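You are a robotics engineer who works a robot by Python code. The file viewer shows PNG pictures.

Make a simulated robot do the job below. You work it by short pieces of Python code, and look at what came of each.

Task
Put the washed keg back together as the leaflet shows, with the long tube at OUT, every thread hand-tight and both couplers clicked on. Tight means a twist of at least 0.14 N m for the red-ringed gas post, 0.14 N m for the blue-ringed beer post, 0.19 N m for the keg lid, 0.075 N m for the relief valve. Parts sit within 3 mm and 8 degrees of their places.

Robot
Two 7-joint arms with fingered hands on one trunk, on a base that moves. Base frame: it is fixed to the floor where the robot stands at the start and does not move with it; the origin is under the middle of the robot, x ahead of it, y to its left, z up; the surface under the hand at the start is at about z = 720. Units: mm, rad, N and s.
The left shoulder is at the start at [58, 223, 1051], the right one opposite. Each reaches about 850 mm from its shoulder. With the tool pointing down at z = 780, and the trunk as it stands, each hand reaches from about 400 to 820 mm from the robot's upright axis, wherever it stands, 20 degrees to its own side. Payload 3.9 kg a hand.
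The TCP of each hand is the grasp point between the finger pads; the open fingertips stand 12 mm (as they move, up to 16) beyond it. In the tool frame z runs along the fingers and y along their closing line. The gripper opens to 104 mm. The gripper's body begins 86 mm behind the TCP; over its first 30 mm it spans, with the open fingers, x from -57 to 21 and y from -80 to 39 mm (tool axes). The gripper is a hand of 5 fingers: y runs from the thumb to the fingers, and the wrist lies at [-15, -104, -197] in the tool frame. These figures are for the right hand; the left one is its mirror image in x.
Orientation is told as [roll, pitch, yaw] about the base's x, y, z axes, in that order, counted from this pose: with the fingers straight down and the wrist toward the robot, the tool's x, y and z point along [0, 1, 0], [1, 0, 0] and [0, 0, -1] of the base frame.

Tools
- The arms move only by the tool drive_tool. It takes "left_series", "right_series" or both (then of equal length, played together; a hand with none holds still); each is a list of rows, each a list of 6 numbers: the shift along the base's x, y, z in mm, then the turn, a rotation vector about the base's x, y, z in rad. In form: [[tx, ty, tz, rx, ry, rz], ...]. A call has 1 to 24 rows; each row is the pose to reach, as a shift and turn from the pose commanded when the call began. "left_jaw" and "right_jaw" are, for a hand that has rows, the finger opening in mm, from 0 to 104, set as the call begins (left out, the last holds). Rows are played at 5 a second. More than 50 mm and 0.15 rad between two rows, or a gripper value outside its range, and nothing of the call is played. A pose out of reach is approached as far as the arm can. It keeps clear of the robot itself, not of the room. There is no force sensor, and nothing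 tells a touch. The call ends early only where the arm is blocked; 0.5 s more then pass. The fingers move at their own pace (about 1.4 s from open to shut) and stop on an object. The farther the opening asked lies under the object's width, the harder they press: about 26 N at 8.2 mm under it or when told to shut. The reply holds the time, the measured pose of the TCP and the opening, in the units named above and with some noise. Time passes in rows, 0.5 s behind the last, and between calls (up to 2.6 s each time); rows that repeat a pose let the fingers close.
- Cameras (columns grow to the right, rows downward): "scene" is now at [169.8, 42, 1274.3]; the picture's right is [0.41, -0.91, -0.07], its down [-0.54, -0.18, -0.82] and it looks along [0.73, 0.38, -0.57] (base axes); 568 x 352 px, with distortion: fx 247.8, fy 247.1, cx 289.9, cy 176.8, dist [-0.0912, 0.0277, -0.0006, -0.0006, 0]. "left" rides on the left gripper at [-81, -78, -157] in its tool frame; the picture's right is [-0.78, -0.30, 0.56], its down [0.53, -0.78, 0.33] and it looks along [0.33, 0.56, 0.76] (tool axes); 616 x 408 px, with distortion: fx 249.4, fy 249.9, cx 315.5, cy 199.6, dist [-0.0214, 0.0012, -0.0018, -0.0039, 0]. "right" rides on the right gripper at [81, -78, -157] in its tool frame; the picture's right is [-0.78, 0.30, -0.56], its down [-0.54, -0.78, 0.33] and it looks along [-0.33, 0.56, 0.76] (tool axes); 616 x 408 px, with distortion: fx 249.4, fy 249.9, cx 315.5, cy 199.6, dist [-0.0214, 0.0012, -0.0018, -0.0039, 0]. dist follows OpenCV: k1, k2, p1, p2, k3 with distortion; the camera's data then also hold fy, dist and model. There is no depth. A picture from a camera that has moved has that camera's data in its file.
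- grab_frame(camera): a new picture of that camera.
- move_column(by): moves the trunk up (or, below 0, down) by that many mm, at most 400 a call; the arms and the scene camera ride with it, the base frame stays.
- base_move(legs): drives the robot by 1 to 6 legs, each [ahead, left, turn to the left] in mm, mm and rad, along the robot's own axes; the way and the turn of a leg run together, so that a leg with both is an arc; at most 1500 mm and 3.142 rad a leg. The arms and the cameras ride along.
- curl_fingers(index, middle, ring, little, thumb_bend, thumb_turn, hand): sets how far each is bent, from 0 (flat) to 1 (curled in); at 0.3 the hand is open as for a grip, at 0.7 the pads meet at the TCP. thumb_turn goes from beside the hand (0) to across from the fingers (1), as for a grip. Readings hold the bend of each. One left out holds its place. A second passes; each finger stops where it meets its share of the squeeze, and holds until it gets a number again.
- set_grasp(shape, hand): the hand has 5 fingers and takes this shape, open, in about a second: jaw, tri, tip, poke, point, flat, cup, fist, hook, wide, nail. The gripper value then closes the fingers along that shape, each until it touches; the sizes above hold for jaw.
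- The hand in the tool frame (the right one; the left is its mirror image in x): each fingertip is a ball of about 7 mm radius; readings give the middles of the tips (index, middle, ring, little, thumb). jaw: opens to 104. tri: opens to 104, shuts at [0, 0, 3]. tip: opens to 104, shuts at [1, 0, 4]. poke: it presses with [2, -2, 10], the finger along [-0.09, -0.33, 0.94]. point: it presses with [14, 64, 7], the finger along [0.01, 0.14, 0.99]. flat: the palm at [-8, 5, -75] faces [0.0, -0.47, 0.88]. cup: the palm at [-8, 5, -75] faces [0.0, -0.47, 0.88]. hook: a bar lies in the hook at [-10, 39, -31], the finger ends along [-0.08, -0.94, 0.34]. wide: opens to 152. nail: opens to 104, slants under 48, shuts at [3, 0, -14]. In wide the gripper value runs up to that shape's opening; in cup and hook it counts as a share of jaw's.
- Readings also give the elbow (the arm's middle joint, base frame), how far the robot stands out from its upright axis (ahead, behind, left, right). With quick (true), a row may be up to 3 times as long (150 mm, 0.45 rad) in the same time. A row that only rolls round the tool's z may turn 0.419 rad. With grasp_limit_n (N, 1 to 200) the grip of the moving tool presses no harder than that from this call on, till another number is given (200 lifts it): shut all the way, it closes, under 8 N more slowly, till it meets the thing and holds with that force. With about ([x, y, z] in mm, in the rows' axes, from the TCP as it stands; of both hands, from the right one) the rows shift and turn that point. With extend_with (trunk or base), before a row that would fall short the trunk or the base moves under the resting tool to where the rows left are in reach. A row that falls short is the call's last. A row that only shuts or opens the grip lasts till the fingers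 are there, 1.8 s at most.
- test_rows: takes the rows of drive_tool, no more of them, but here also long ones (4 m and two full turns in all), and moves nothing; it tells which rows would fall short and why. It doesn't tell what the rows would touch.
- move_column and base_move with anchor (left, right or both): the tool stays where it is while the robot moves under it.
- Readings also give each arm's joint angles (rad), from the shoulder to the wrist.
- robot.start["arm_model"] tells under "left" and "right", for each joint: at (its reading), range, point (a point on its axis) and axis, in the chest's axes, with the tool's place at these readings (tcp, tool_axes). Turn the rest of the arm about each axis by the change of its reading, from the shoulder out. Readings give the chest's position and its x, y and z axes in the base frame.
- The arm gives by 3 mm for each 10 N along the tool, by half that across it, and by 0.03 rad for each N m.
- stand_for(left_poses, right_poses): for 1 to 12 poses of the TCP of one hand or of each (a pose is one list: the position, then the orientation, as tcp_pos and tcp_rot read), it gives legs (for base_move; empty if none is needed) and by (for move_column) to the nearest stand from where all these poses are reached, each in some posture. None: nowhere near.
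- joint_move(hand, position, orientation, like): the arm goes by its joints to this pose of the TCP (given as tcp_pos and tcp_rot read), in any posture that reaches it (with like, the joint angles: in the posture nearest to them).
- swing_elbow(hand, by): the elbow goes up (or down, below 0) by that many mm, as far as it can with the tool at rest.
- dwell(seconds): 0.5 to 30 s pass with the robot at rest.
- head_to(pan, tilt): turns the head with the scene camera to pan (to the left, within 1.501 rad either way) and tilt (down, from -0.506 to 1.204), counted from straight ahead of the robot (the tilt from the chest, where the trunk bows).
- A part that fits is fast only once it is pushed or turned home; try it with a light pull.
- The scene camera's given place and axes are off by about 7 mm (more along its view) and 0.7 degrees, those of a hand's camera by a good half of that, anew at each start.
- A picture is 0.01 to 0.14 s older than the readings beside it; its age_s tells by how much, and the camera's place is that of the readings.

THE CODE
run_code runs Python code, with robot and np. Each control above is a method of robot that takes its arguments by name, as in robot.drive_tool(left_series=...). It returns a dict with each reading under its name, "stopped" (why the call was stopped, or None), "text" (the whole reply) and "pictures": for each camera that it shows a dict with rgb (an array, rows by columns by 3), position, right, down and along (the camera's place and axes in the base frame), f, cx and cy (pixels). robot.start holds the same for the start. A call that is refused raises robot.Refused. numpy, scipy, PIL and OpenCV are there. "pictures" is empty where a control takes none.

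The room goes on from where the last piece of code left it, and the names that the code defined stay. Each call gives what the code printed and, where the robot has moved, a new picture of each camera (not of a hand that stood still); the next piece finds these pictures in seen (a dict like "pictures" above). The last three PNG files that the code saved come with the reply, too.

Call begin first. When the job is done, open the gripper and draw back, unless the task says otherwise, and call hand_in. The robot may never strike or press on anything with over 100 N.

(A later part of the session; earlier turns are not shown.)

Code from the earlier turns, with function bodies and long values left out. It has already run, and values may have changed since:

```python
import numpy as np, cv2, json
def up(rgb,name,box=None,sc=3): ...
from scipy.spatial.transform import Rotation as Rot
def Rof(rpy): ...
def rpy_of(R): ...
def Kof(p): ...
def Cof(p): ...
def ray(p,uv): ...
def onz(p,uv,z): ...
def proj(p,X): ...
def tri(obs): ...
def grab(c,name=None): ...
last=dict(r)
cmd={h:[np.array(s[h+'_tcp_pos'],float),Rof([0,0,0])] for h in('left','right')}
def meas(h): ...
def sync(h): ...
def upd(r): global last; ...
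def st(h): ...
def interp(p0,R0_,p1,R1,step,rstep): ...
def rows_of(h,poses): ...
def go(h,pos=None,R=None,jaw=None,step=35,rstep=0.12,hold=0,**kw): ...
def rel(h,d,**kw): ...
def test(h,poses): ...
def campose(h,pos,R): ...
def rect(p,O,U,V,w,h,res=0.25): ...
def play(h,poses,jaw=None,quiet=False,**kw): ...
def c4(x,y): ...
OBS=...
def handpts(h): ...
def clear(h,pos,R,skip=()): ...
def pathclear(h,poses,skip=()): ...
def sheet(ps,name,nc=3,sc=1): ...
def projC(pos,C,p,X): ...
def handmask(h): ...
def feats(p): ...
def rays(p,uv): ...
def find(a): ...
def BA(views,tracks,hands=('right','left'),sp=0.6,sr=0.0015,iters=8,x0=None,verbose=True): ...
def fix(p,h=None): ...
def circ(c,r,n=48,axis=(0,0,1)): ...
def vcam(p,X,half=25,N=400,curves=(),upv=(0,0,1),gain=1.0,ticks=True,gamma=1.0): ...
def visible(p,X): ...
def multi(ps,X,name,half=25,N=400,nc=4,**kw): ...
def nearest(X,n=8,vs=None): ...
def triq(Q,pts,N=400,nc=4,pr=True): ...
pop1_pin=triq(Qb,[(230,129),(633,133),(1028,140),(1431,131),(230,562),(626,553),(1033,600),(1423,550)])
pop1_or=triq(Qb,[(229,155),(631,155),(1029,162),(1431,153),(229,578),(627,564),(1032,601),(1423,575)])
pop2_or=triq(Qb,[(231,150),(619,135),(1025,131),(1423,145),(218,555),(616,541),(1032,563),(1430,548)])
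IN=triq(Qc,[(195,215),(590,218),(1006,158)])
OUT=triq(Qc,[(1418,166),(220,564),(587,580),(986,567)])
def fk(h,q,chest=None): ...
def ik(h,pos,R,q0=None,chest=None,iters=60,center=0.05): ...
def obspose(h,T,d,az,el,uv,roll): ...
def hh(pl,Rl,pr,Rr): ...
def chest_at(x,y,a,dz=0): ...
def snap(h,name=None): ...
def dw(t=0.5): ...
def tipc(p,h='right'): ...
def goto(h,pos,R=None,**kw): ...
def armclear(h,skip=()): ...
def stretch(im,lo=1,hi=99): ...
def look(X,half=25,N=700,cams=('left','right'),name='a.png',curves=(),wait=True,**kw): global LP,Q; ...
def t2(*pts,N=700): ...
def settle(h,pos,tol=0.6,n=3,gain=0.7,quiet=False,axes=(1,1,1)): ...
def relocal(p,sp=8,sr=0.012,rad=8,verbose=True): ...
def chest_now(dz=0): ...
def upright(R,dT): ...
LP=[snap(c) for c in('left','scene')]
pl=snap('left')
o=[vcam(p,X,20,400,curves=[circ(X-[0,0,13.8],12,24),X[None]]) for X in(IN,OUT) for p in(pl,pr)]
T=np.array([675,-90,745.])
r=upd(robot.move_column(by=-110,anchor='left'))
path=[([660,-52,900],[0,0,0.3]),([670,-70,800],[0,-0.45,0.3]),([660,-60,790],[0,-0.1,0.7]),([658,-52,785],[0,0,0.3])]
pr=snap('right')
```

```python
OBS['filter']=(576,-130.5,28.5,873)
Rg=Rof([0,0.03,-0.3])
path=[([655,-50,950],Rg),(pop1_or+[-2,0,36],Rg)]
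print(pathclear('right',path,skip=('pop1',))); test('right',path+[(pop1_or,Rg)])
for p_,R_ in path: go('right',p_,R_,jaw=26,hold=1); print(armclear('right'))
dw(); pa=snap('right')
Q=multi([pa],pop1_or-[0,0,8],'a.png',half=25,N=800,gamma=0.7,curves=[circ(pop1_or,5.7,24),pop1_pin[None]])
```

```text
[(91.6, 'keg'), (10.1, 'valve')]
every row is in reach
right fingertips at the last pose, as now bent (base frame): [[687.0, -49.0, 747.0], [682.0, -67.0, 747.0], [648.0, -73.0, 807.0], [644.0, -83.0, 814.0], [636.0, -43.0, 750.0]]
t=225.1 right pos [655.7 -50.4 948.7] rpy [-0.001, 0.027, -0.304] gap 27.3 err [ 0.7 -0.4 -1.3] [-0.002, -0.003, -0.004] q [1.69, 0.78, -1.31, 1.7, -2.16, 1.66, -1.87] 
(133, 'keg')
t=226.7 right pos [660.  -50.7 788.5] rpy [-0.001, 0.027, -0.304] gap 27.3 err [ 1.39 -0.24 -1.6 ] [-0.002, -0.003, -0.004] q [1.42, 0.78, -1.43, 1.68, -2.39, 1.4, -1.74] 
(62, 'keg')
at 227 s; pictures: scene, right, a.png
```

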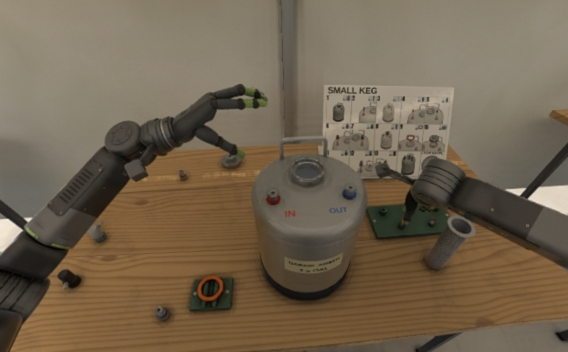

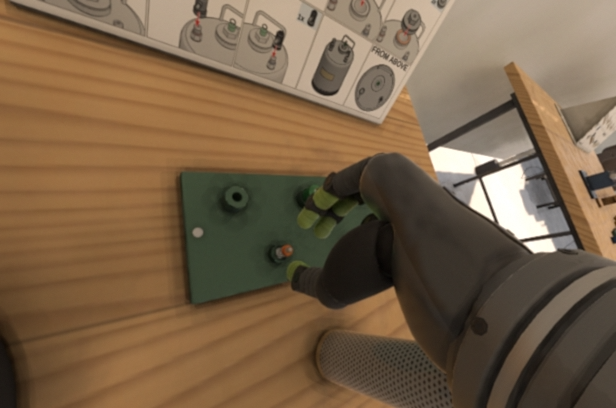

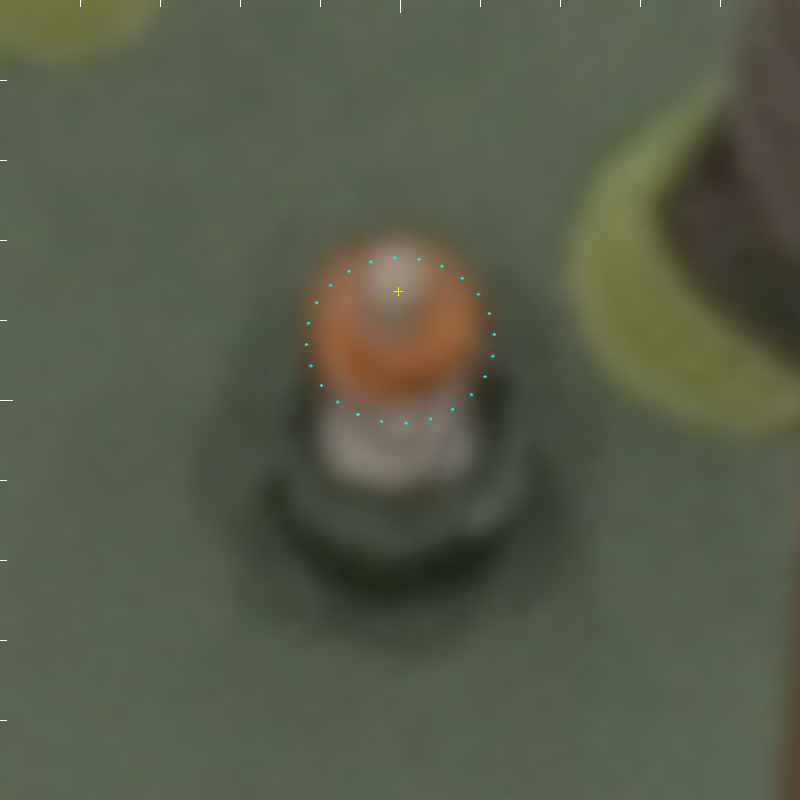

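```python
g=np.array([660.8,-50.6,749.8])-Rg@np.array([0,2.4,3.5])
goto('right',g+[0,0,12],Rg,step=8,hold=1); settle('right',g+[0,0,12],n=2); print(armclear('right'))
goto('right',g,Rg,step=4,hold=1); settle('right',g,n=2); print(armclear('right'))
dw();p0=snap('right')
go('right',jaw=14,hold=3,grasp_limit_n=3); p1=snap('right');print(last['right_fingertips'])
sheet([vcam(p,pop1_or,25,600,curves=[circ(pop1_or,5.5,24)],gamma=0.7)[0] for p in(p0,p1)],'a.png',2)
```

```text
t=228.2 right pos [657.5 -49.8 765.9] rpy [-0.001, 0.027, -0.302] gap 27.3 err [ 0.38  0.08 -1.17] [-0.004, -0.005, -0.004] q [1.38, 0.78, -1.45, 1.66, -2.43, 1.36, -1.72] 
settled right [658.9 -49.6 765.1] res [ 0.29  0.32 -0.27] [-0.001, 0.027, -0.302]
(50, 'filter')
t=230.6 right pos [658.  -49.3 751.8] rpy [-0.001, 0.027, -0.302] gap 27.3 err [ 0.81  1.21 -3.22] [-0.006, -0.008, -0.006] q [1.36, 0.77, -1.46, 1.65, -2.44, 1.34, -1.7] 
settled right [658.5 -50.6 753.3] res [-0.11 -0.68 -0.07] [-0.001, 0.027, -0.302]
(40, 'filter')
t=233.9 right pos [658.5 -50.6 753.3] rpy [-0.001, 0.027, -0.302] gap 14.1 err [ 0.74 -0.06 -3.  ] [-0.006, -0.008, -0.006] q [1.36, 0.77, -1.46, 1.65, -2.44, 1.34, -1.7] 
[[7.8, 14.0, 3.4], [-9.0, 12.5, 3.9], [-24.7, -7.3, -57.3], [-36.4, -7.7, -63.4], [-0.1, -14.6, 2.5]]
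at 234 s; pictures: scene, right, a.png
```

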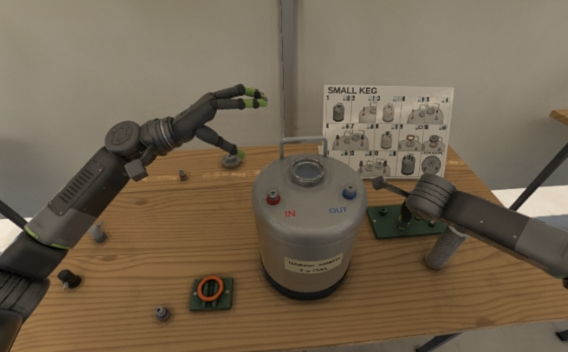

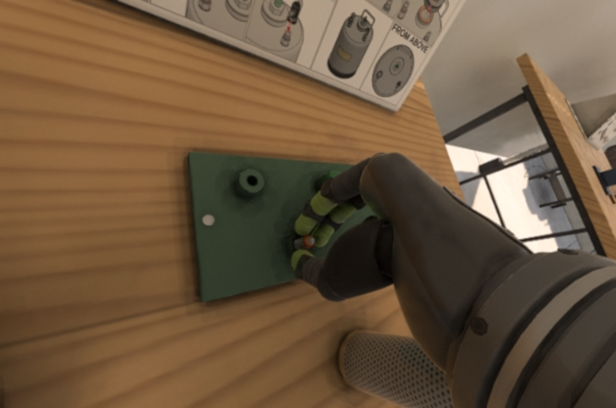

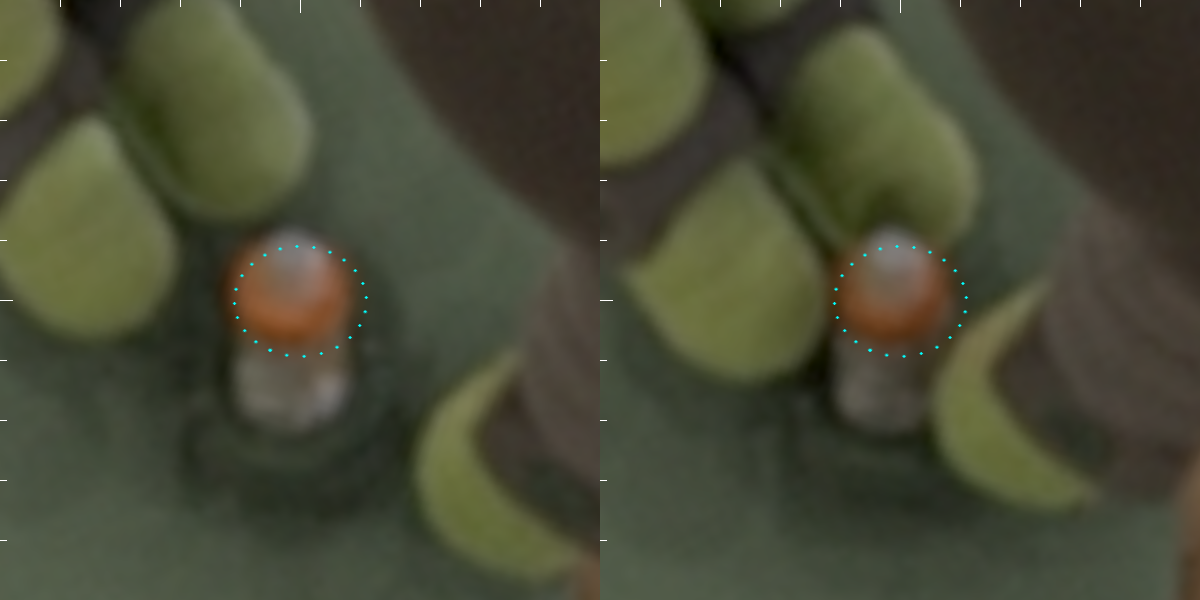

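```python
go('right',jaw=3,hold=7,grasp_limit_n=3); print(last['right_fingertips'])
dw(); p0=snap('right')
rel('right',[0,0,5],step=2,hold=1); dw(); p1=snap('right');print(last['right_fingertips'])
sheet([vcam(p,pop1_or,25,600,curves=[circ(pop1_or,5.5,24)],gamma=0.7)[0] for p in(p0,p1)],'a.png',2)
```

```text
t=236.2 right pos [658.5 -50.6 753.3] rpy [-0.001, 0.027, -0.302] gap 1.7 err [ 0.74 -0.06 -3.  ] [-0.006, -0.008, -0.006] q [1.36, 0.77, -1.46, 1.65, -2.44, 1.34, -1.7] 
[[9.1, 8.6, 4.2], [-9.2, 7.0, 3.4], [-24.1, -7.3, -58.5], [-37.1, -8.4, -64.4], [-0.8, -9.6, 2.9]]
t=238.0 right pos [657.6 -50.3 758. ] rpy [-0.001, 0.027, -0.304] gap 2.2 err [-0.16  0.24 -3.3 ] [-0.006, -0.008, -0.008] q [1.37, 0.77, -1.45, 1.66, -2.44, 1.35, -1.71] 
[[9.5, 9.4, 3.5], [-9.2, 7.0, 3.4], [-25.1, -7.0, -59.1], [-36.9, -7.8, -64.9], [0.2, -8.9, 2.4]]
at 239 s; pictures: scene, right, a.png
```

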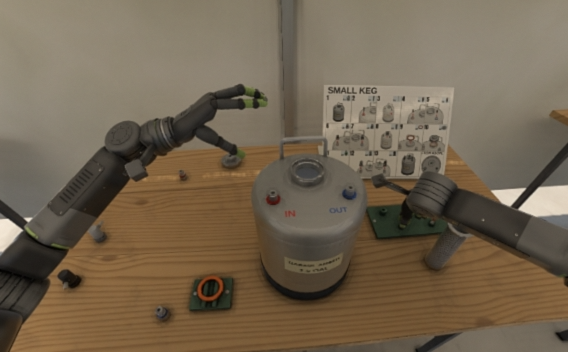

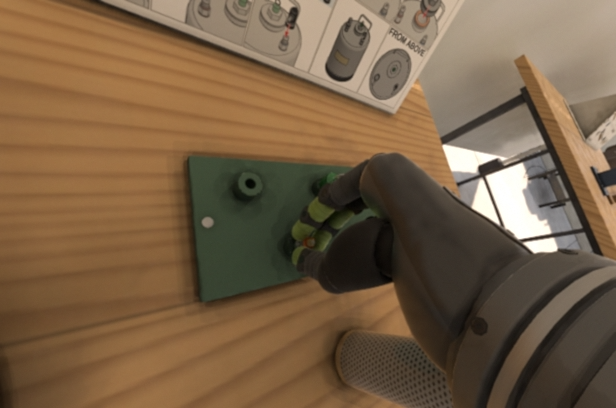

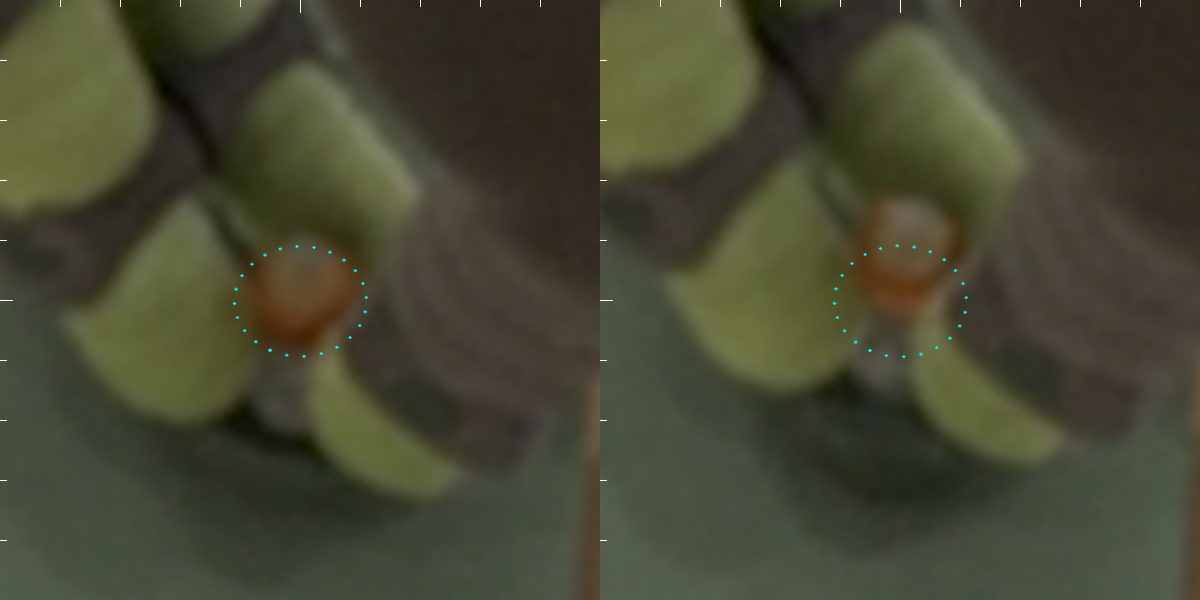

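```python
dw(3); p0=snap('right');print(last['right_fingertips'])
rel('right',[0,0,20],step=3,hold=1); dw(); p1=snap('right');print(last['right_fingertips'])
dw(2); p2=snap('right');print(last['right_fingertips'])
sheet([vcam(p,p['tcp']-[0,0,8],25,600,gamma=0.7)[0] for p in(p0,p1,p2)],'a.png',3)
```

```text
[[8.9, 7.7, 4.0], [-9.2, 7.0, 3.4], [-26.0, -6.7, -57.0], [-35.6, -8.1, -63.1], [-0.2, -9.9, 3.3]]
t=243.3 right pos [657.4 -51.4 777.9] rpy [-0.001, 0.027, -0.302] gap 0.3 err [-0.36 -0.86 -3.4 ] [-0.006, -0.008, -0.006] q [1.4, 0.78, -1.44, 1.68, -2.41, 1.39, -1.73] 
[[8.9, 7.7, 4.0], [-9.2, 7.0, 3.4], [-26.0, -6.7, -57.0], [-35.6, -8.1, -63.1], [-0.2, -9.9, 3.3]]
[[8.9, 7.7, 4.0], [-9.2, 7.0, 3.4], [-26.0, -6.7, -57.0], [-35.6, -8.1, -63.1], [-0.2, -9.9, 3.3]]
at 246 s; pictures: scene, right, a.png
```

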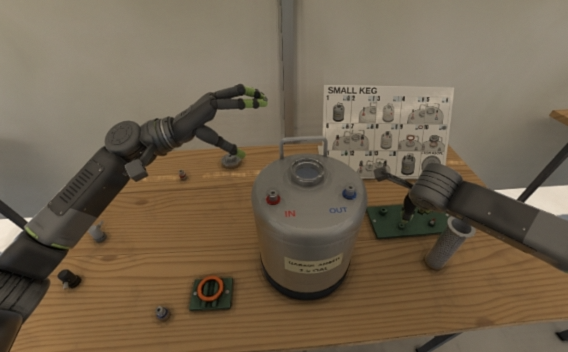

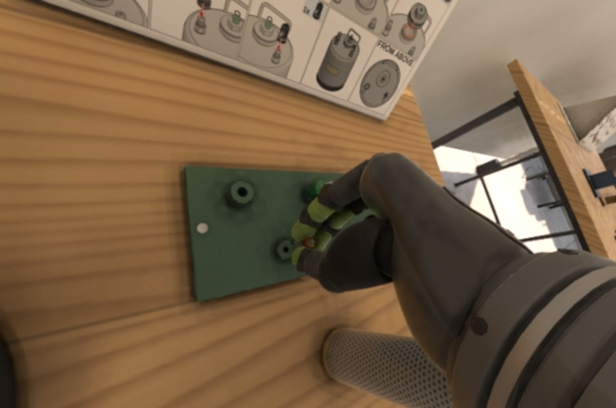

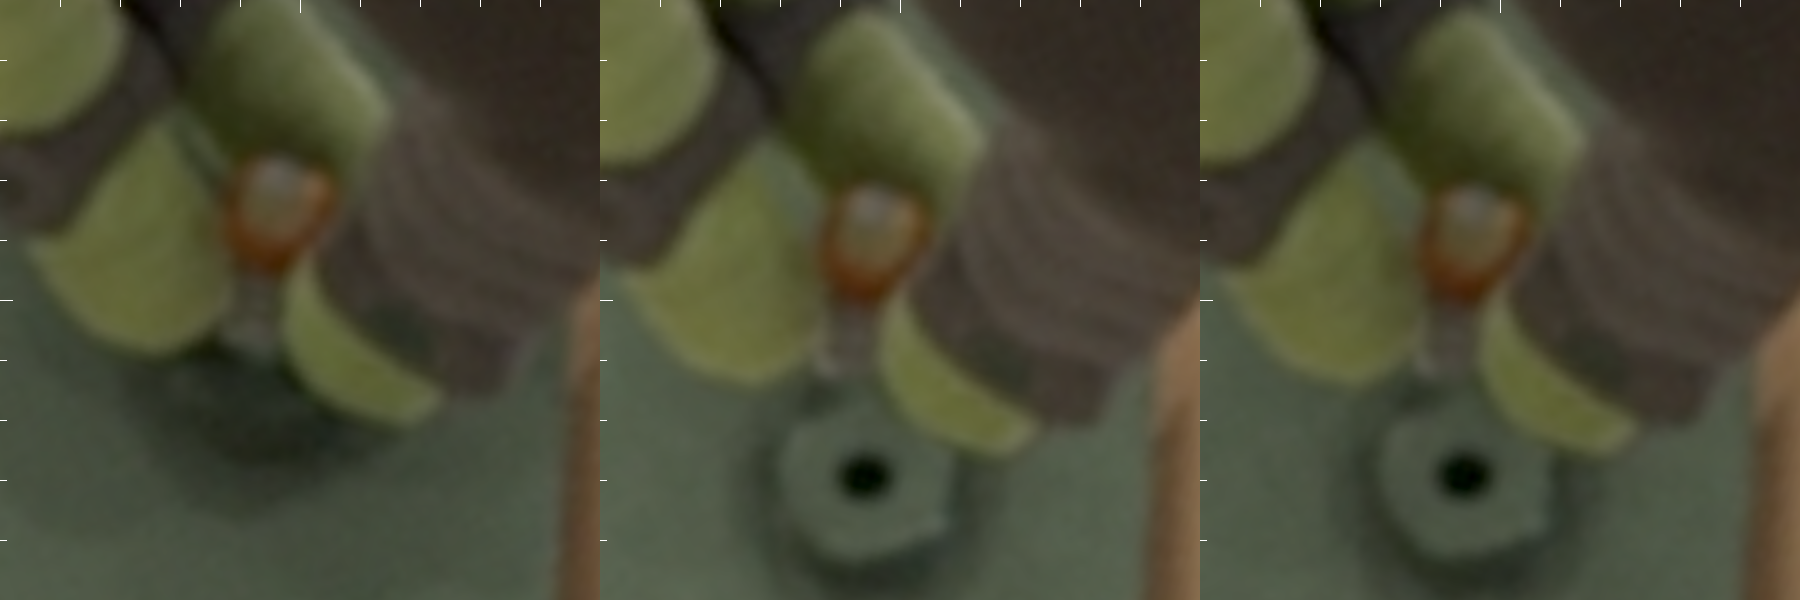

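```python
def through(h,path,step=30,rstep=0.08,hold=1,**kw):
    ps_=[];a=cmd[h]
    for p_,R_ in path:
        p_=np.array(p_,float);R_=Rof(R_) if np.size(R_)==3 else R_
        ps_+=interp(a[0],a[1],p_,R_,step,rstep); a=(p_,R_)
    return play(h,ps_+[ps_[-1]]*hold,**kw)
Ri=Rof([0,0.03,0.1])
path=[([657,-51,900],Rg),([620,-30,1060],Rof([0,0.03,0])),([455,100,1060],Rof([0,0.03,0.1])),(IN+[-3,0,45],Ri)]
print(pathclear('right',path,skip=('pop1','valve'))); test('right',path)
through('right',path)
look(IN+[0,0,25],half=32,N=600,cams=('left','right','scene')); print(last['right_fingertips'])
```

```text
[(31.5, 'keg'), (58.4, 'keg'), (44.2, 'keg'), (19.2, 'keg')]
every row is in reach
right fingertips at the last pose, as now bent (base frame): [[469.0, 253.0, 1029.0], [469.0, 235.0, 1029.0], [459.0, 218.0, 1090.0], [459.0, 207.0, 1096.0], [452.0, 242.0, 1030.0]]
t=251.1 right pos [ 461.7  245.4 1032.4] rpy [-0.003, 0.029, 0.094] gap 0.3 err [ 0.19  2.42 -2.58] [-0.003, -0.001, -0.006] q [2.12, 0.11, -1.47, 1.75, -1.76, 1.71, -1.48] 
[[8.9, 7.7, 4.0], [-9.2, 7.0, 3.4], [-26.0, -6.7, -57.0], [-35.6, -8.1, -63.1], [-0.2, -9.9, 3.3]]
at 252 s; pictures: scene, right, a.png
```

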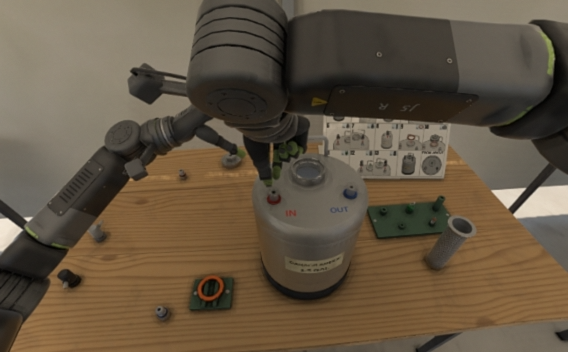

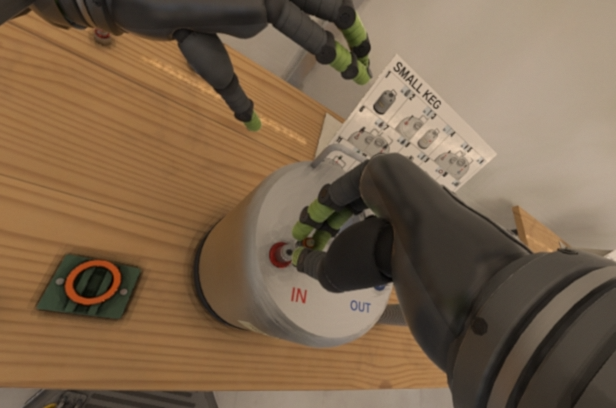

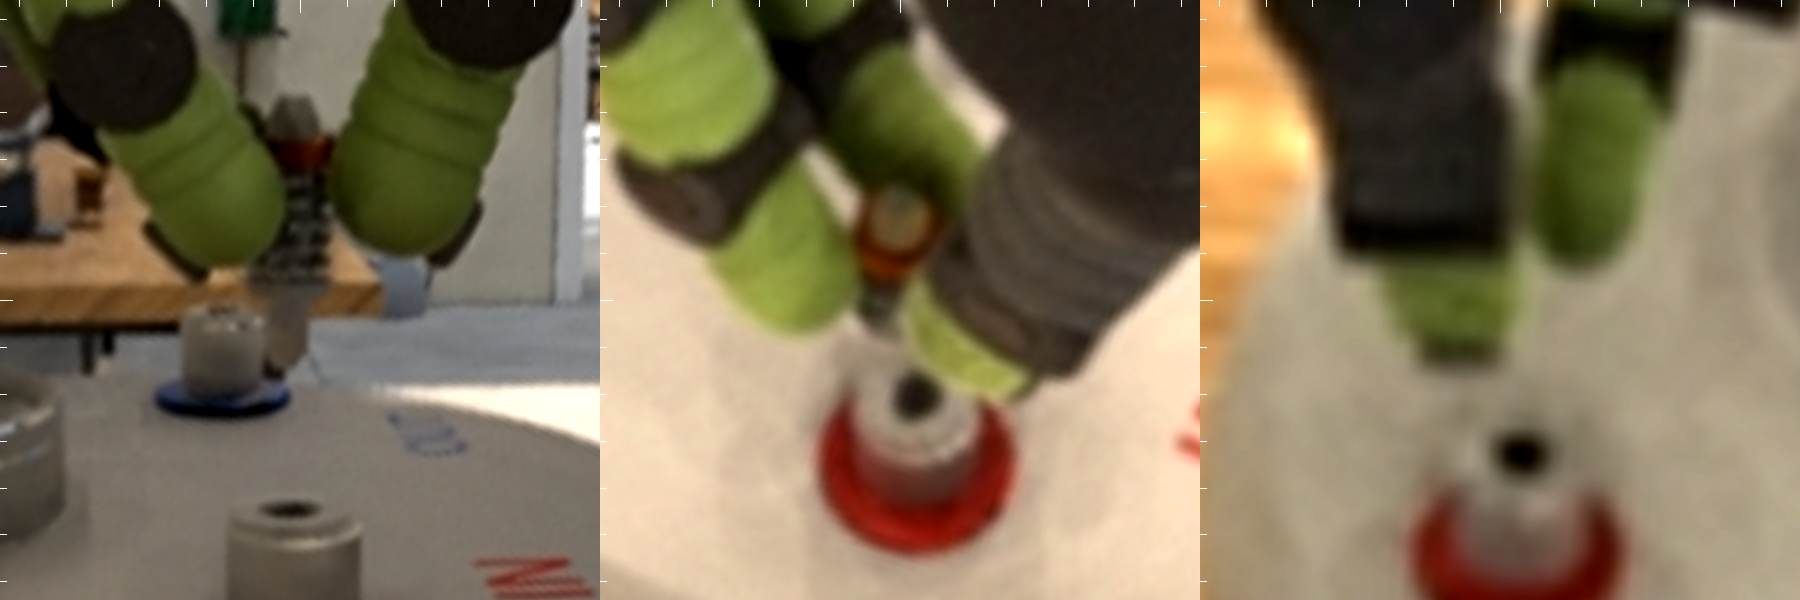

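```python
def totool(q,h='right',pose=None):
    tp,Rm=pose or meas(h); o=dict(q); o['position']=Rm.T@(q['position']-tp)
    for k in('right','down','along'): o[k]=Rm.T@q[k]
    return o
QA=[totool(q) for q in Q]
Ri=Rot.from_euler('z',0.8).as_matrix()@Ri
go('right',IN+[-2,-3,43],Ri,rstep=0.08,hold=2)
look(IN+[0,0,25],half=32,N=600,cams=('left','right','scene')); print(last['right_fingertips'])
QB=[totool(q) for q in Q]
```

```text
t=254.9 right pos [ 463.1  239.7 1030.9] rpy [-0.004, 0.025, 0.9] gap 0.3 err [ 0.59 -0.28 -2.08] [0.001, -0.006, 0.0] q [1.97, 0.31, -1.35, 1.83, -1.7, 1.36, -2.32] 
[[8.9, 7.7, 4.0], [-9.2, 7.0, 3.4], [-26.0, -6.7, -57.0], [-35.6, -8.1, -63.1], [-0.2, -9.9, 3.3]]
at 255 s; pictures: scene, right, a.png
```

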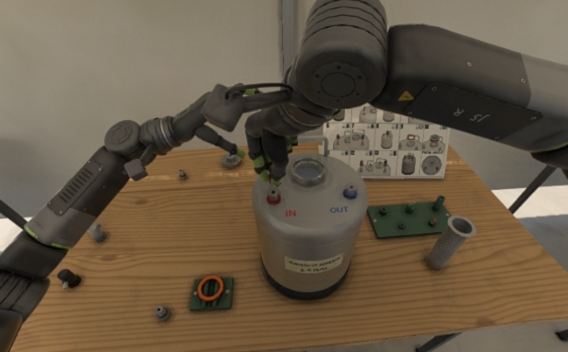

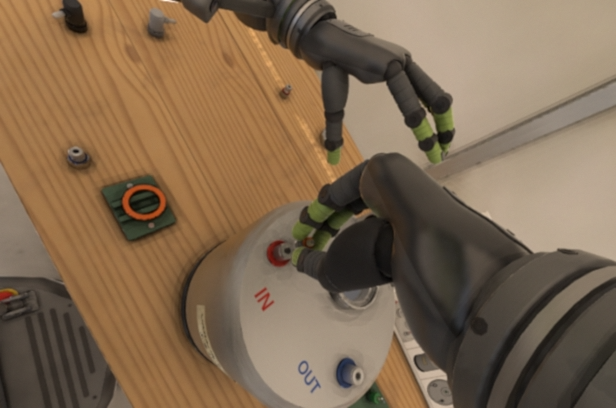

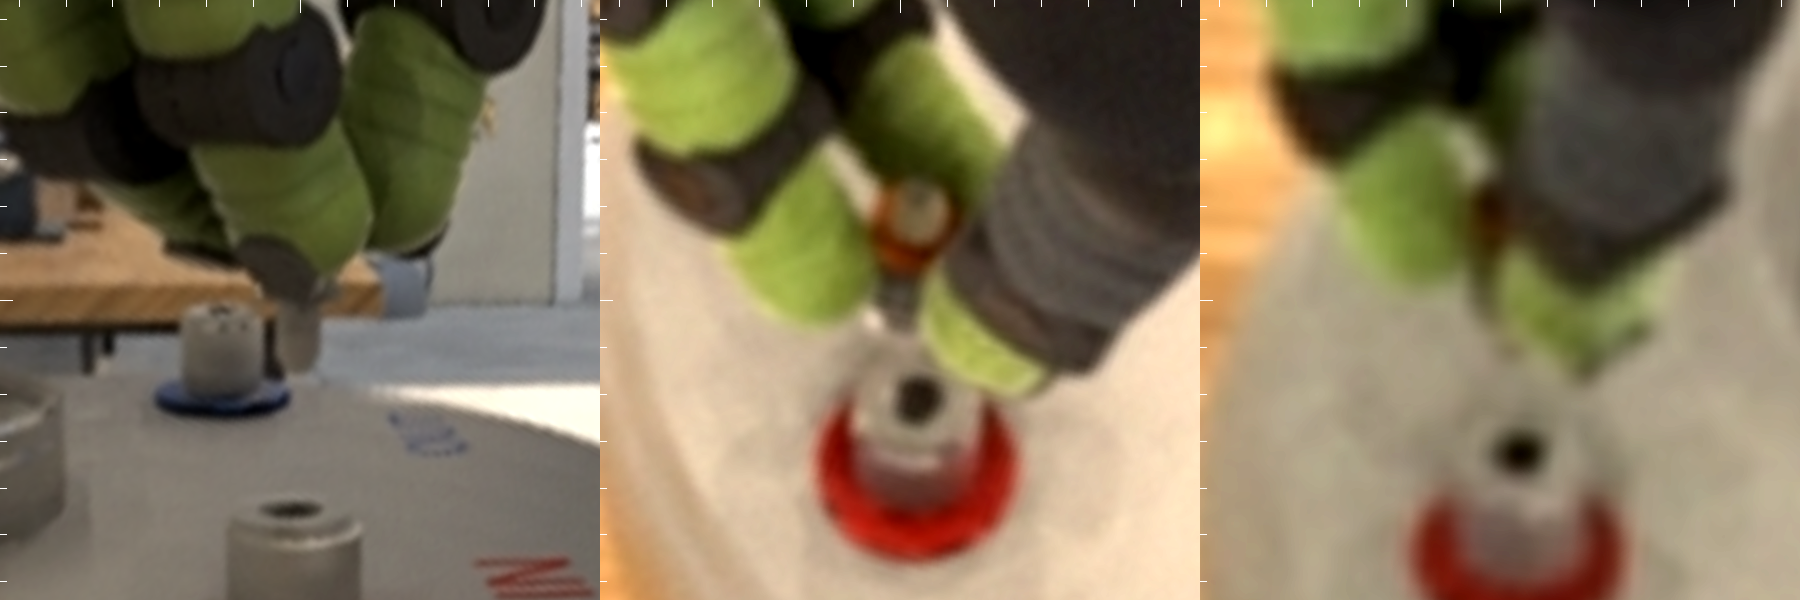

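```python
stemT,e=tri([(QA[0],(283,372)),(QB[0],(298,375))]);print('stem',stemT,e)
pinT,e=tri([(QA[0],(294,98)),(QB[1],(319,198)),(QA[1],(300,205))]);print('pin',pinT,e)
holeIN=t2((289,510),(917,401),(1520,453),N=600)
tp,Rm=meas('right'); print('stem world',tp+Rm@stemT,'pin world',tp+Rm@pinT)
ax=Rm@(stemT-pinT);print(ax,np.linalg.norm(ax))
o=[vcam(p,IN+[0,0,25],32,600,curves=[(tp+Rm@stemT)[None],(tp+Rm@pinT)[None],circ(tp+Rm@(stemT+(pinT-stemT)*10.5/29),4.7,20)])[0] for p in LP]
sheet([stretch(a) for a in o],'a.png',3)
```

```text
stem [ 1.25  4.39 24.06] [0.4 0.4]
pin [-0.58  1.81 -3.77] [1.02 0.2  0.97]
[465.91 241.12 991.08] [0.33 0.29 0.05]
stem world [ 464.55  243.59 1006.53] pin world [ 464.73  241.04 1034.42]
[ -0.18   2.54 -27.89] 28.007859238903343
at 255 s; pictures: a.png
```

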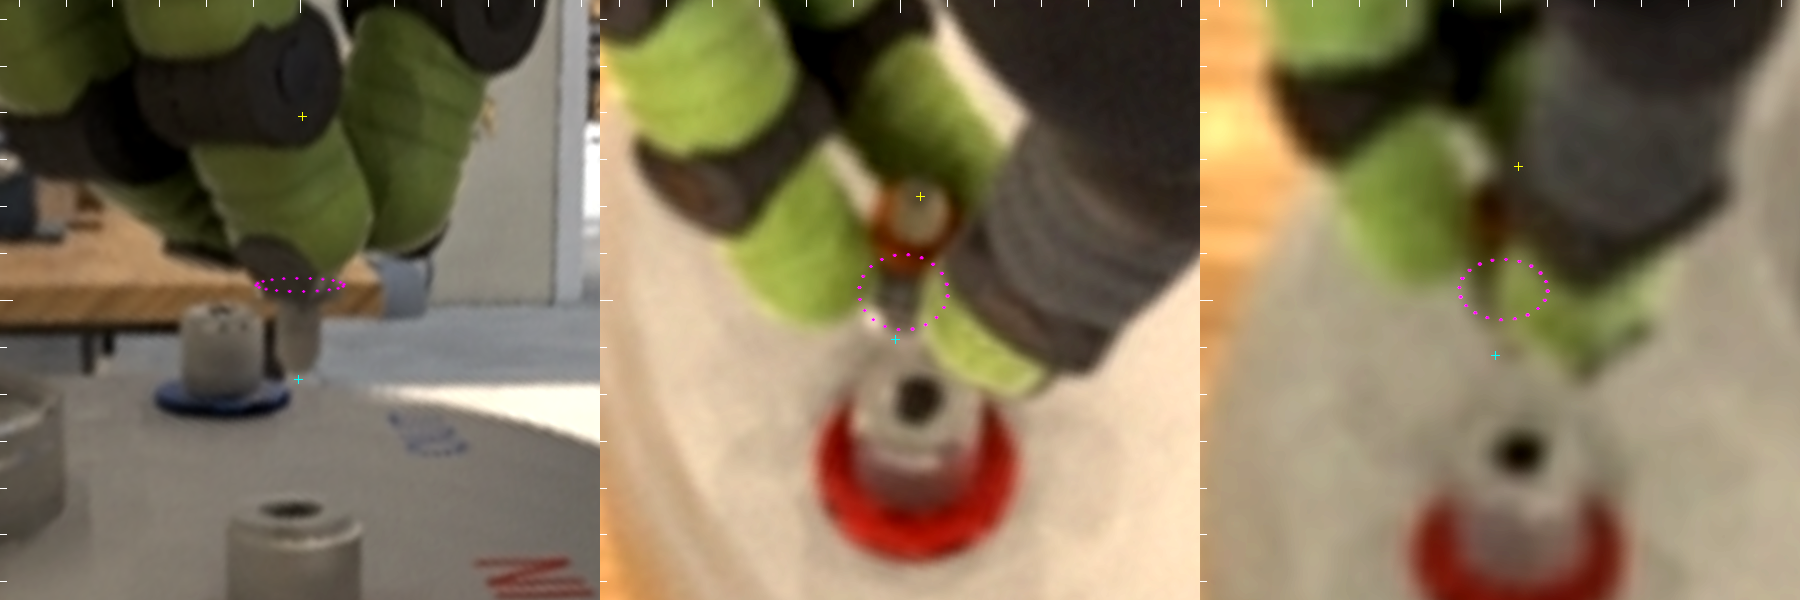

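```python
dT=(stemT-pinT)/np.linalg.norm(stemT-pinT)
Ru=upright(Rm,dT); Ru=Rot.from_rotvec(0.8*Rot.from_matrix(Ru@Rm.T).as_rotvec()).as_matrix()@Rm
tg=holeIN+[0,0,4]-Ru@stemT
goto('right',tg+[0,0,6],Ru,step=3,rstep=0.02,hold=1)
tp,Rm=meas('right'); tg=holeIN+[0,0,3.5]-Rm@stemT
goto('right',tg,step=3,hold=2)
def ov(pts,h='right'):
    tp,Rm=meas(h); return [(tp+Rm@x)[None] for x in pts]
dw(); look(holeIN+[0,0,8],half=18,N=600,cams=('left','right','scene'),wait=False,curves=ov([stemT,pinT])); print(last['right_fingertips'])
tp,Rm=meas('right');print(tp+Rm@stemT-holeIN)
```

```text
t=256.5 right pos [ 463.8  239.2 1026.6] rpy [-0.053, 0.082, 0.895] gap 0.3 err [ 0.06 -0.08 -1.12] [-0.001, -0.004, -0.002] q [1.99, 0.27, -1.38, 1.79, -1.68, 1.41, -2.35] 
t=257.6 right pos [ 464.3  238.3 1016.8] rpy [-0.053, 0.082, 0.896] gap 0.3 err [-0.03 -1.04 -3.27] [-0.001, -0.004, -0.001] q [1.98, 0.28, -1.39, 1.8, -1.7, 1.4, -2.34] 
[[8.9, 7.7, 4.0], [-9.2, 7.0, 3.4], [-26.0, -6.7, -57.0], [-35.6, -8.1, -63.1], [-0.2, -9.9, 3.3]]
[-0.09 -0.96  1.45]
at 258 s; pictures: scene, right, a.png
```

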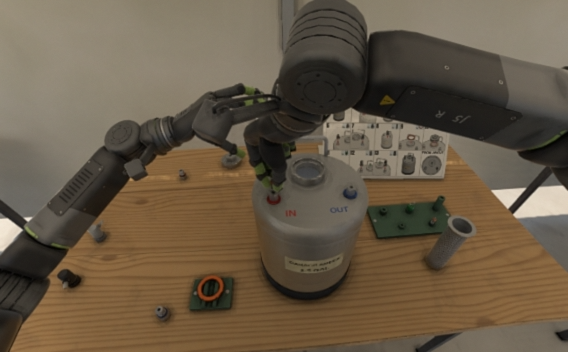

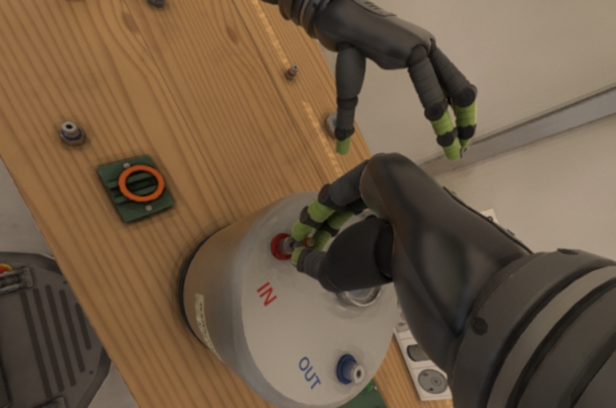

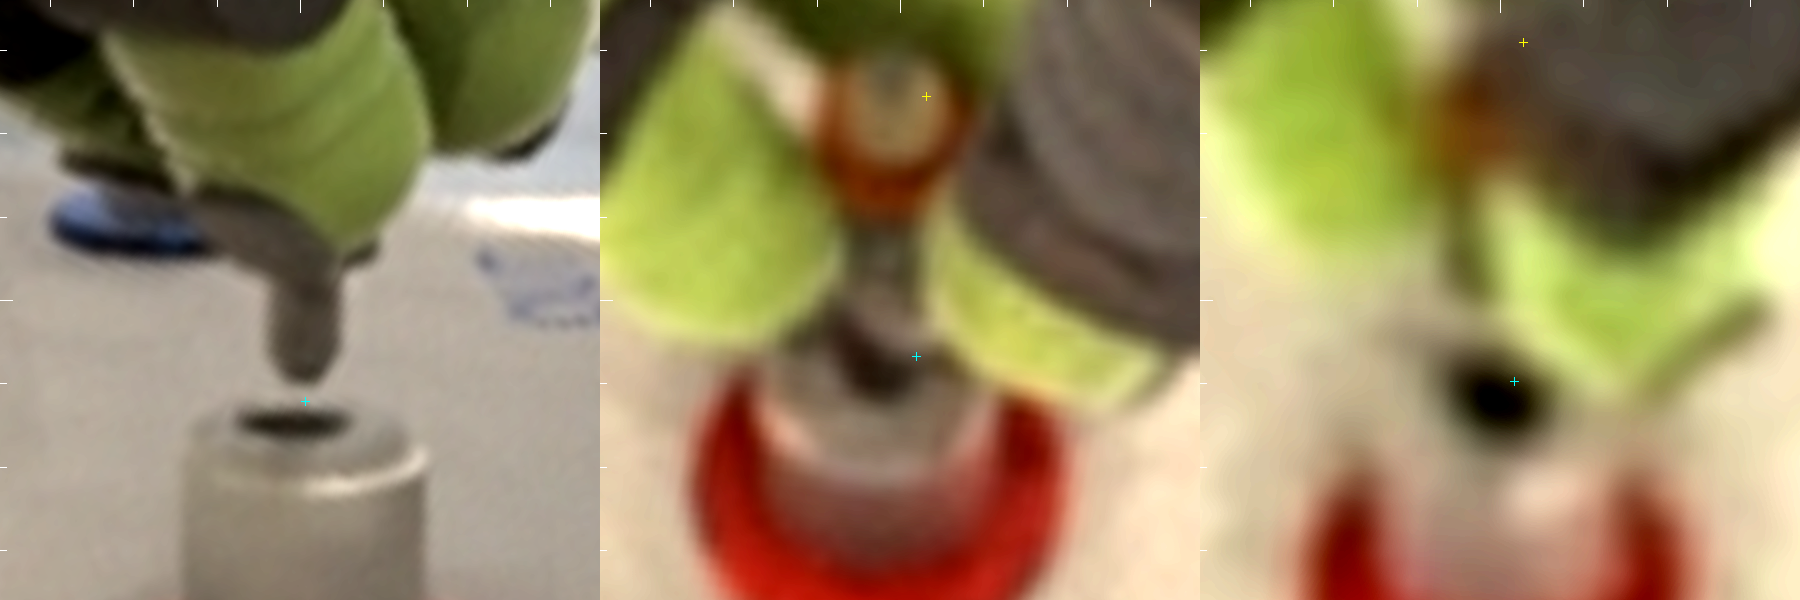

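```python
rel('right',[0.4,0.4,-7],step=1.5,hold=1)
look(holeIN+[0,0,8],half=18,N=600,cams=('left','right','scene')); print(last['right_fingertips'])
```

```text
t=259.4 right pos [ 463.5  240.  1011.9] rpy [-0.053, 0.082, 0.896] gap 0.3 err [-1.23  0.26 -1.17] [-0.001, -0.004, -0.001] q [1.97, 0.28, -1.4, 1.81, -1.71, 1.39, -2.33] 
[[8.9, 7.7, 4.0], [-9.2, 7.0, 3.4], [-26.0, -6.7, -57.0], [-35.6, -8.1, -63.1], [-0.2, -9.9, 3.3]]
at 260 s; pictures: scene, right, a.png
```

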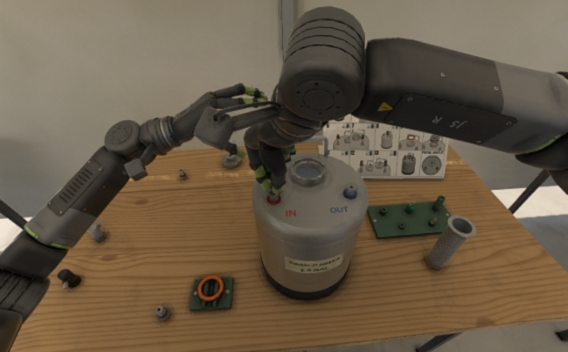

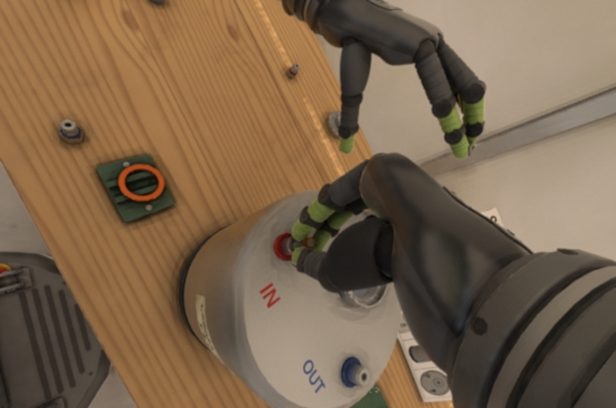

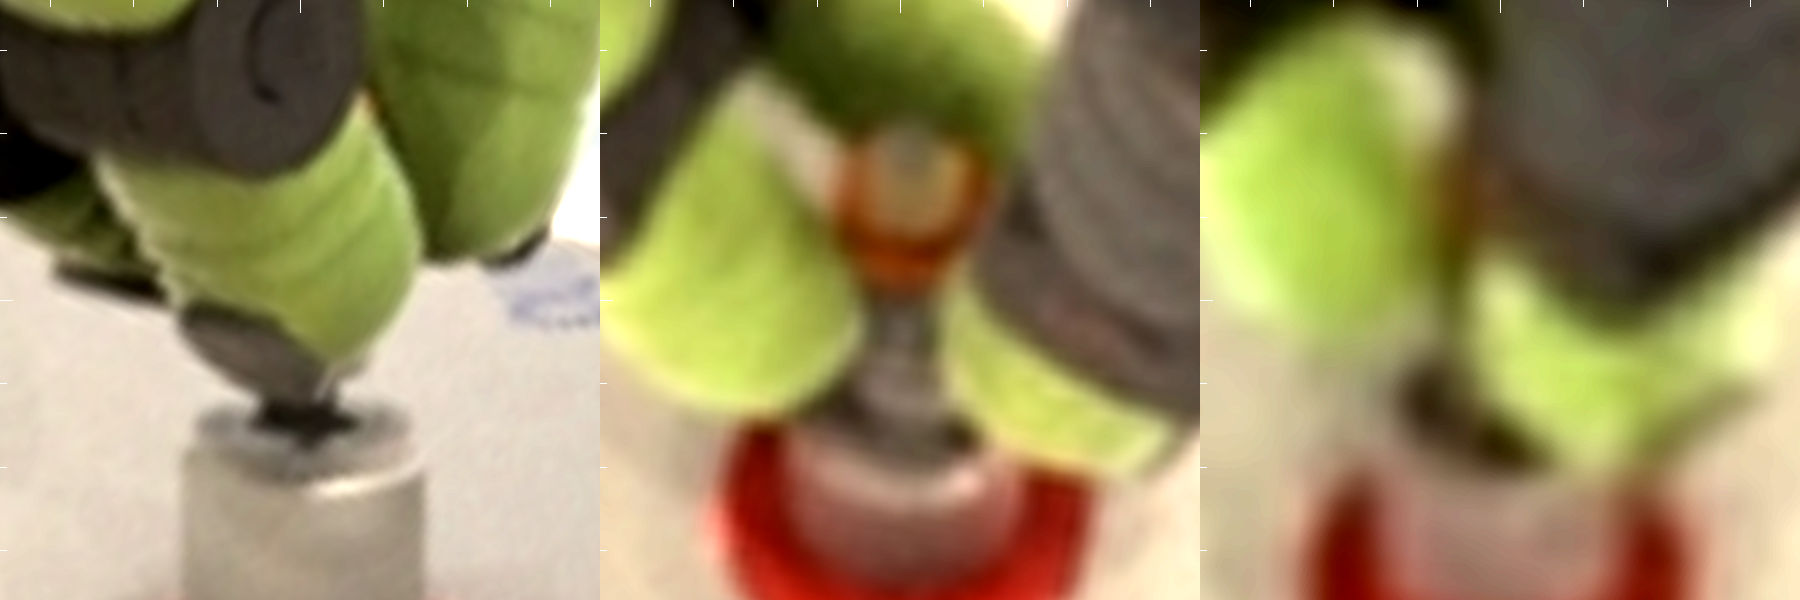

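```python
rel('right',[0,0,-3.5],step=1.2,hold=1)
look(holeIN+[0,0,8],half=18,N=600,cams=('left','right'),name='a.png'); print(last['right_fingertips'])
go('right',jaw=22,hold=5)
look(holeIN+[0,0,8],half=22,N=600,cams=('left','right'),name='b.png')
```

```text
t=260.9 right pos [ 465.3  239.2 1007.1] rpy [-0.055, 0.08, 0.895] gap 0.3 err [ 0.57 -0.54 -2.47] [-0.001, -0.007, -0.002] q [1.96, 0.28, -1.4, 1.81, -1.72, 1.39, -2.33] 
[[8.9, 7.7, 4.0], [-9.2, 7.0, 3.4], [-26.0, -6.7, -57.0], [-35.6, -8.1, -63.1], [-0.2, -9.9, 3.3]]
t=263.8 right pos [ 465.3  239.1 1007.2] rpy [-0.054, 0.081, 0.895] gap 18.7 err [ 0.57 -0.64 -2.37] [-0.001, -0.005, -0.002] q [1.96, 0.28, -1.4, 1.81, -1.72, 1.39, -2.33]
at 264 s; pictures: scene, right, a.png, b.png
```

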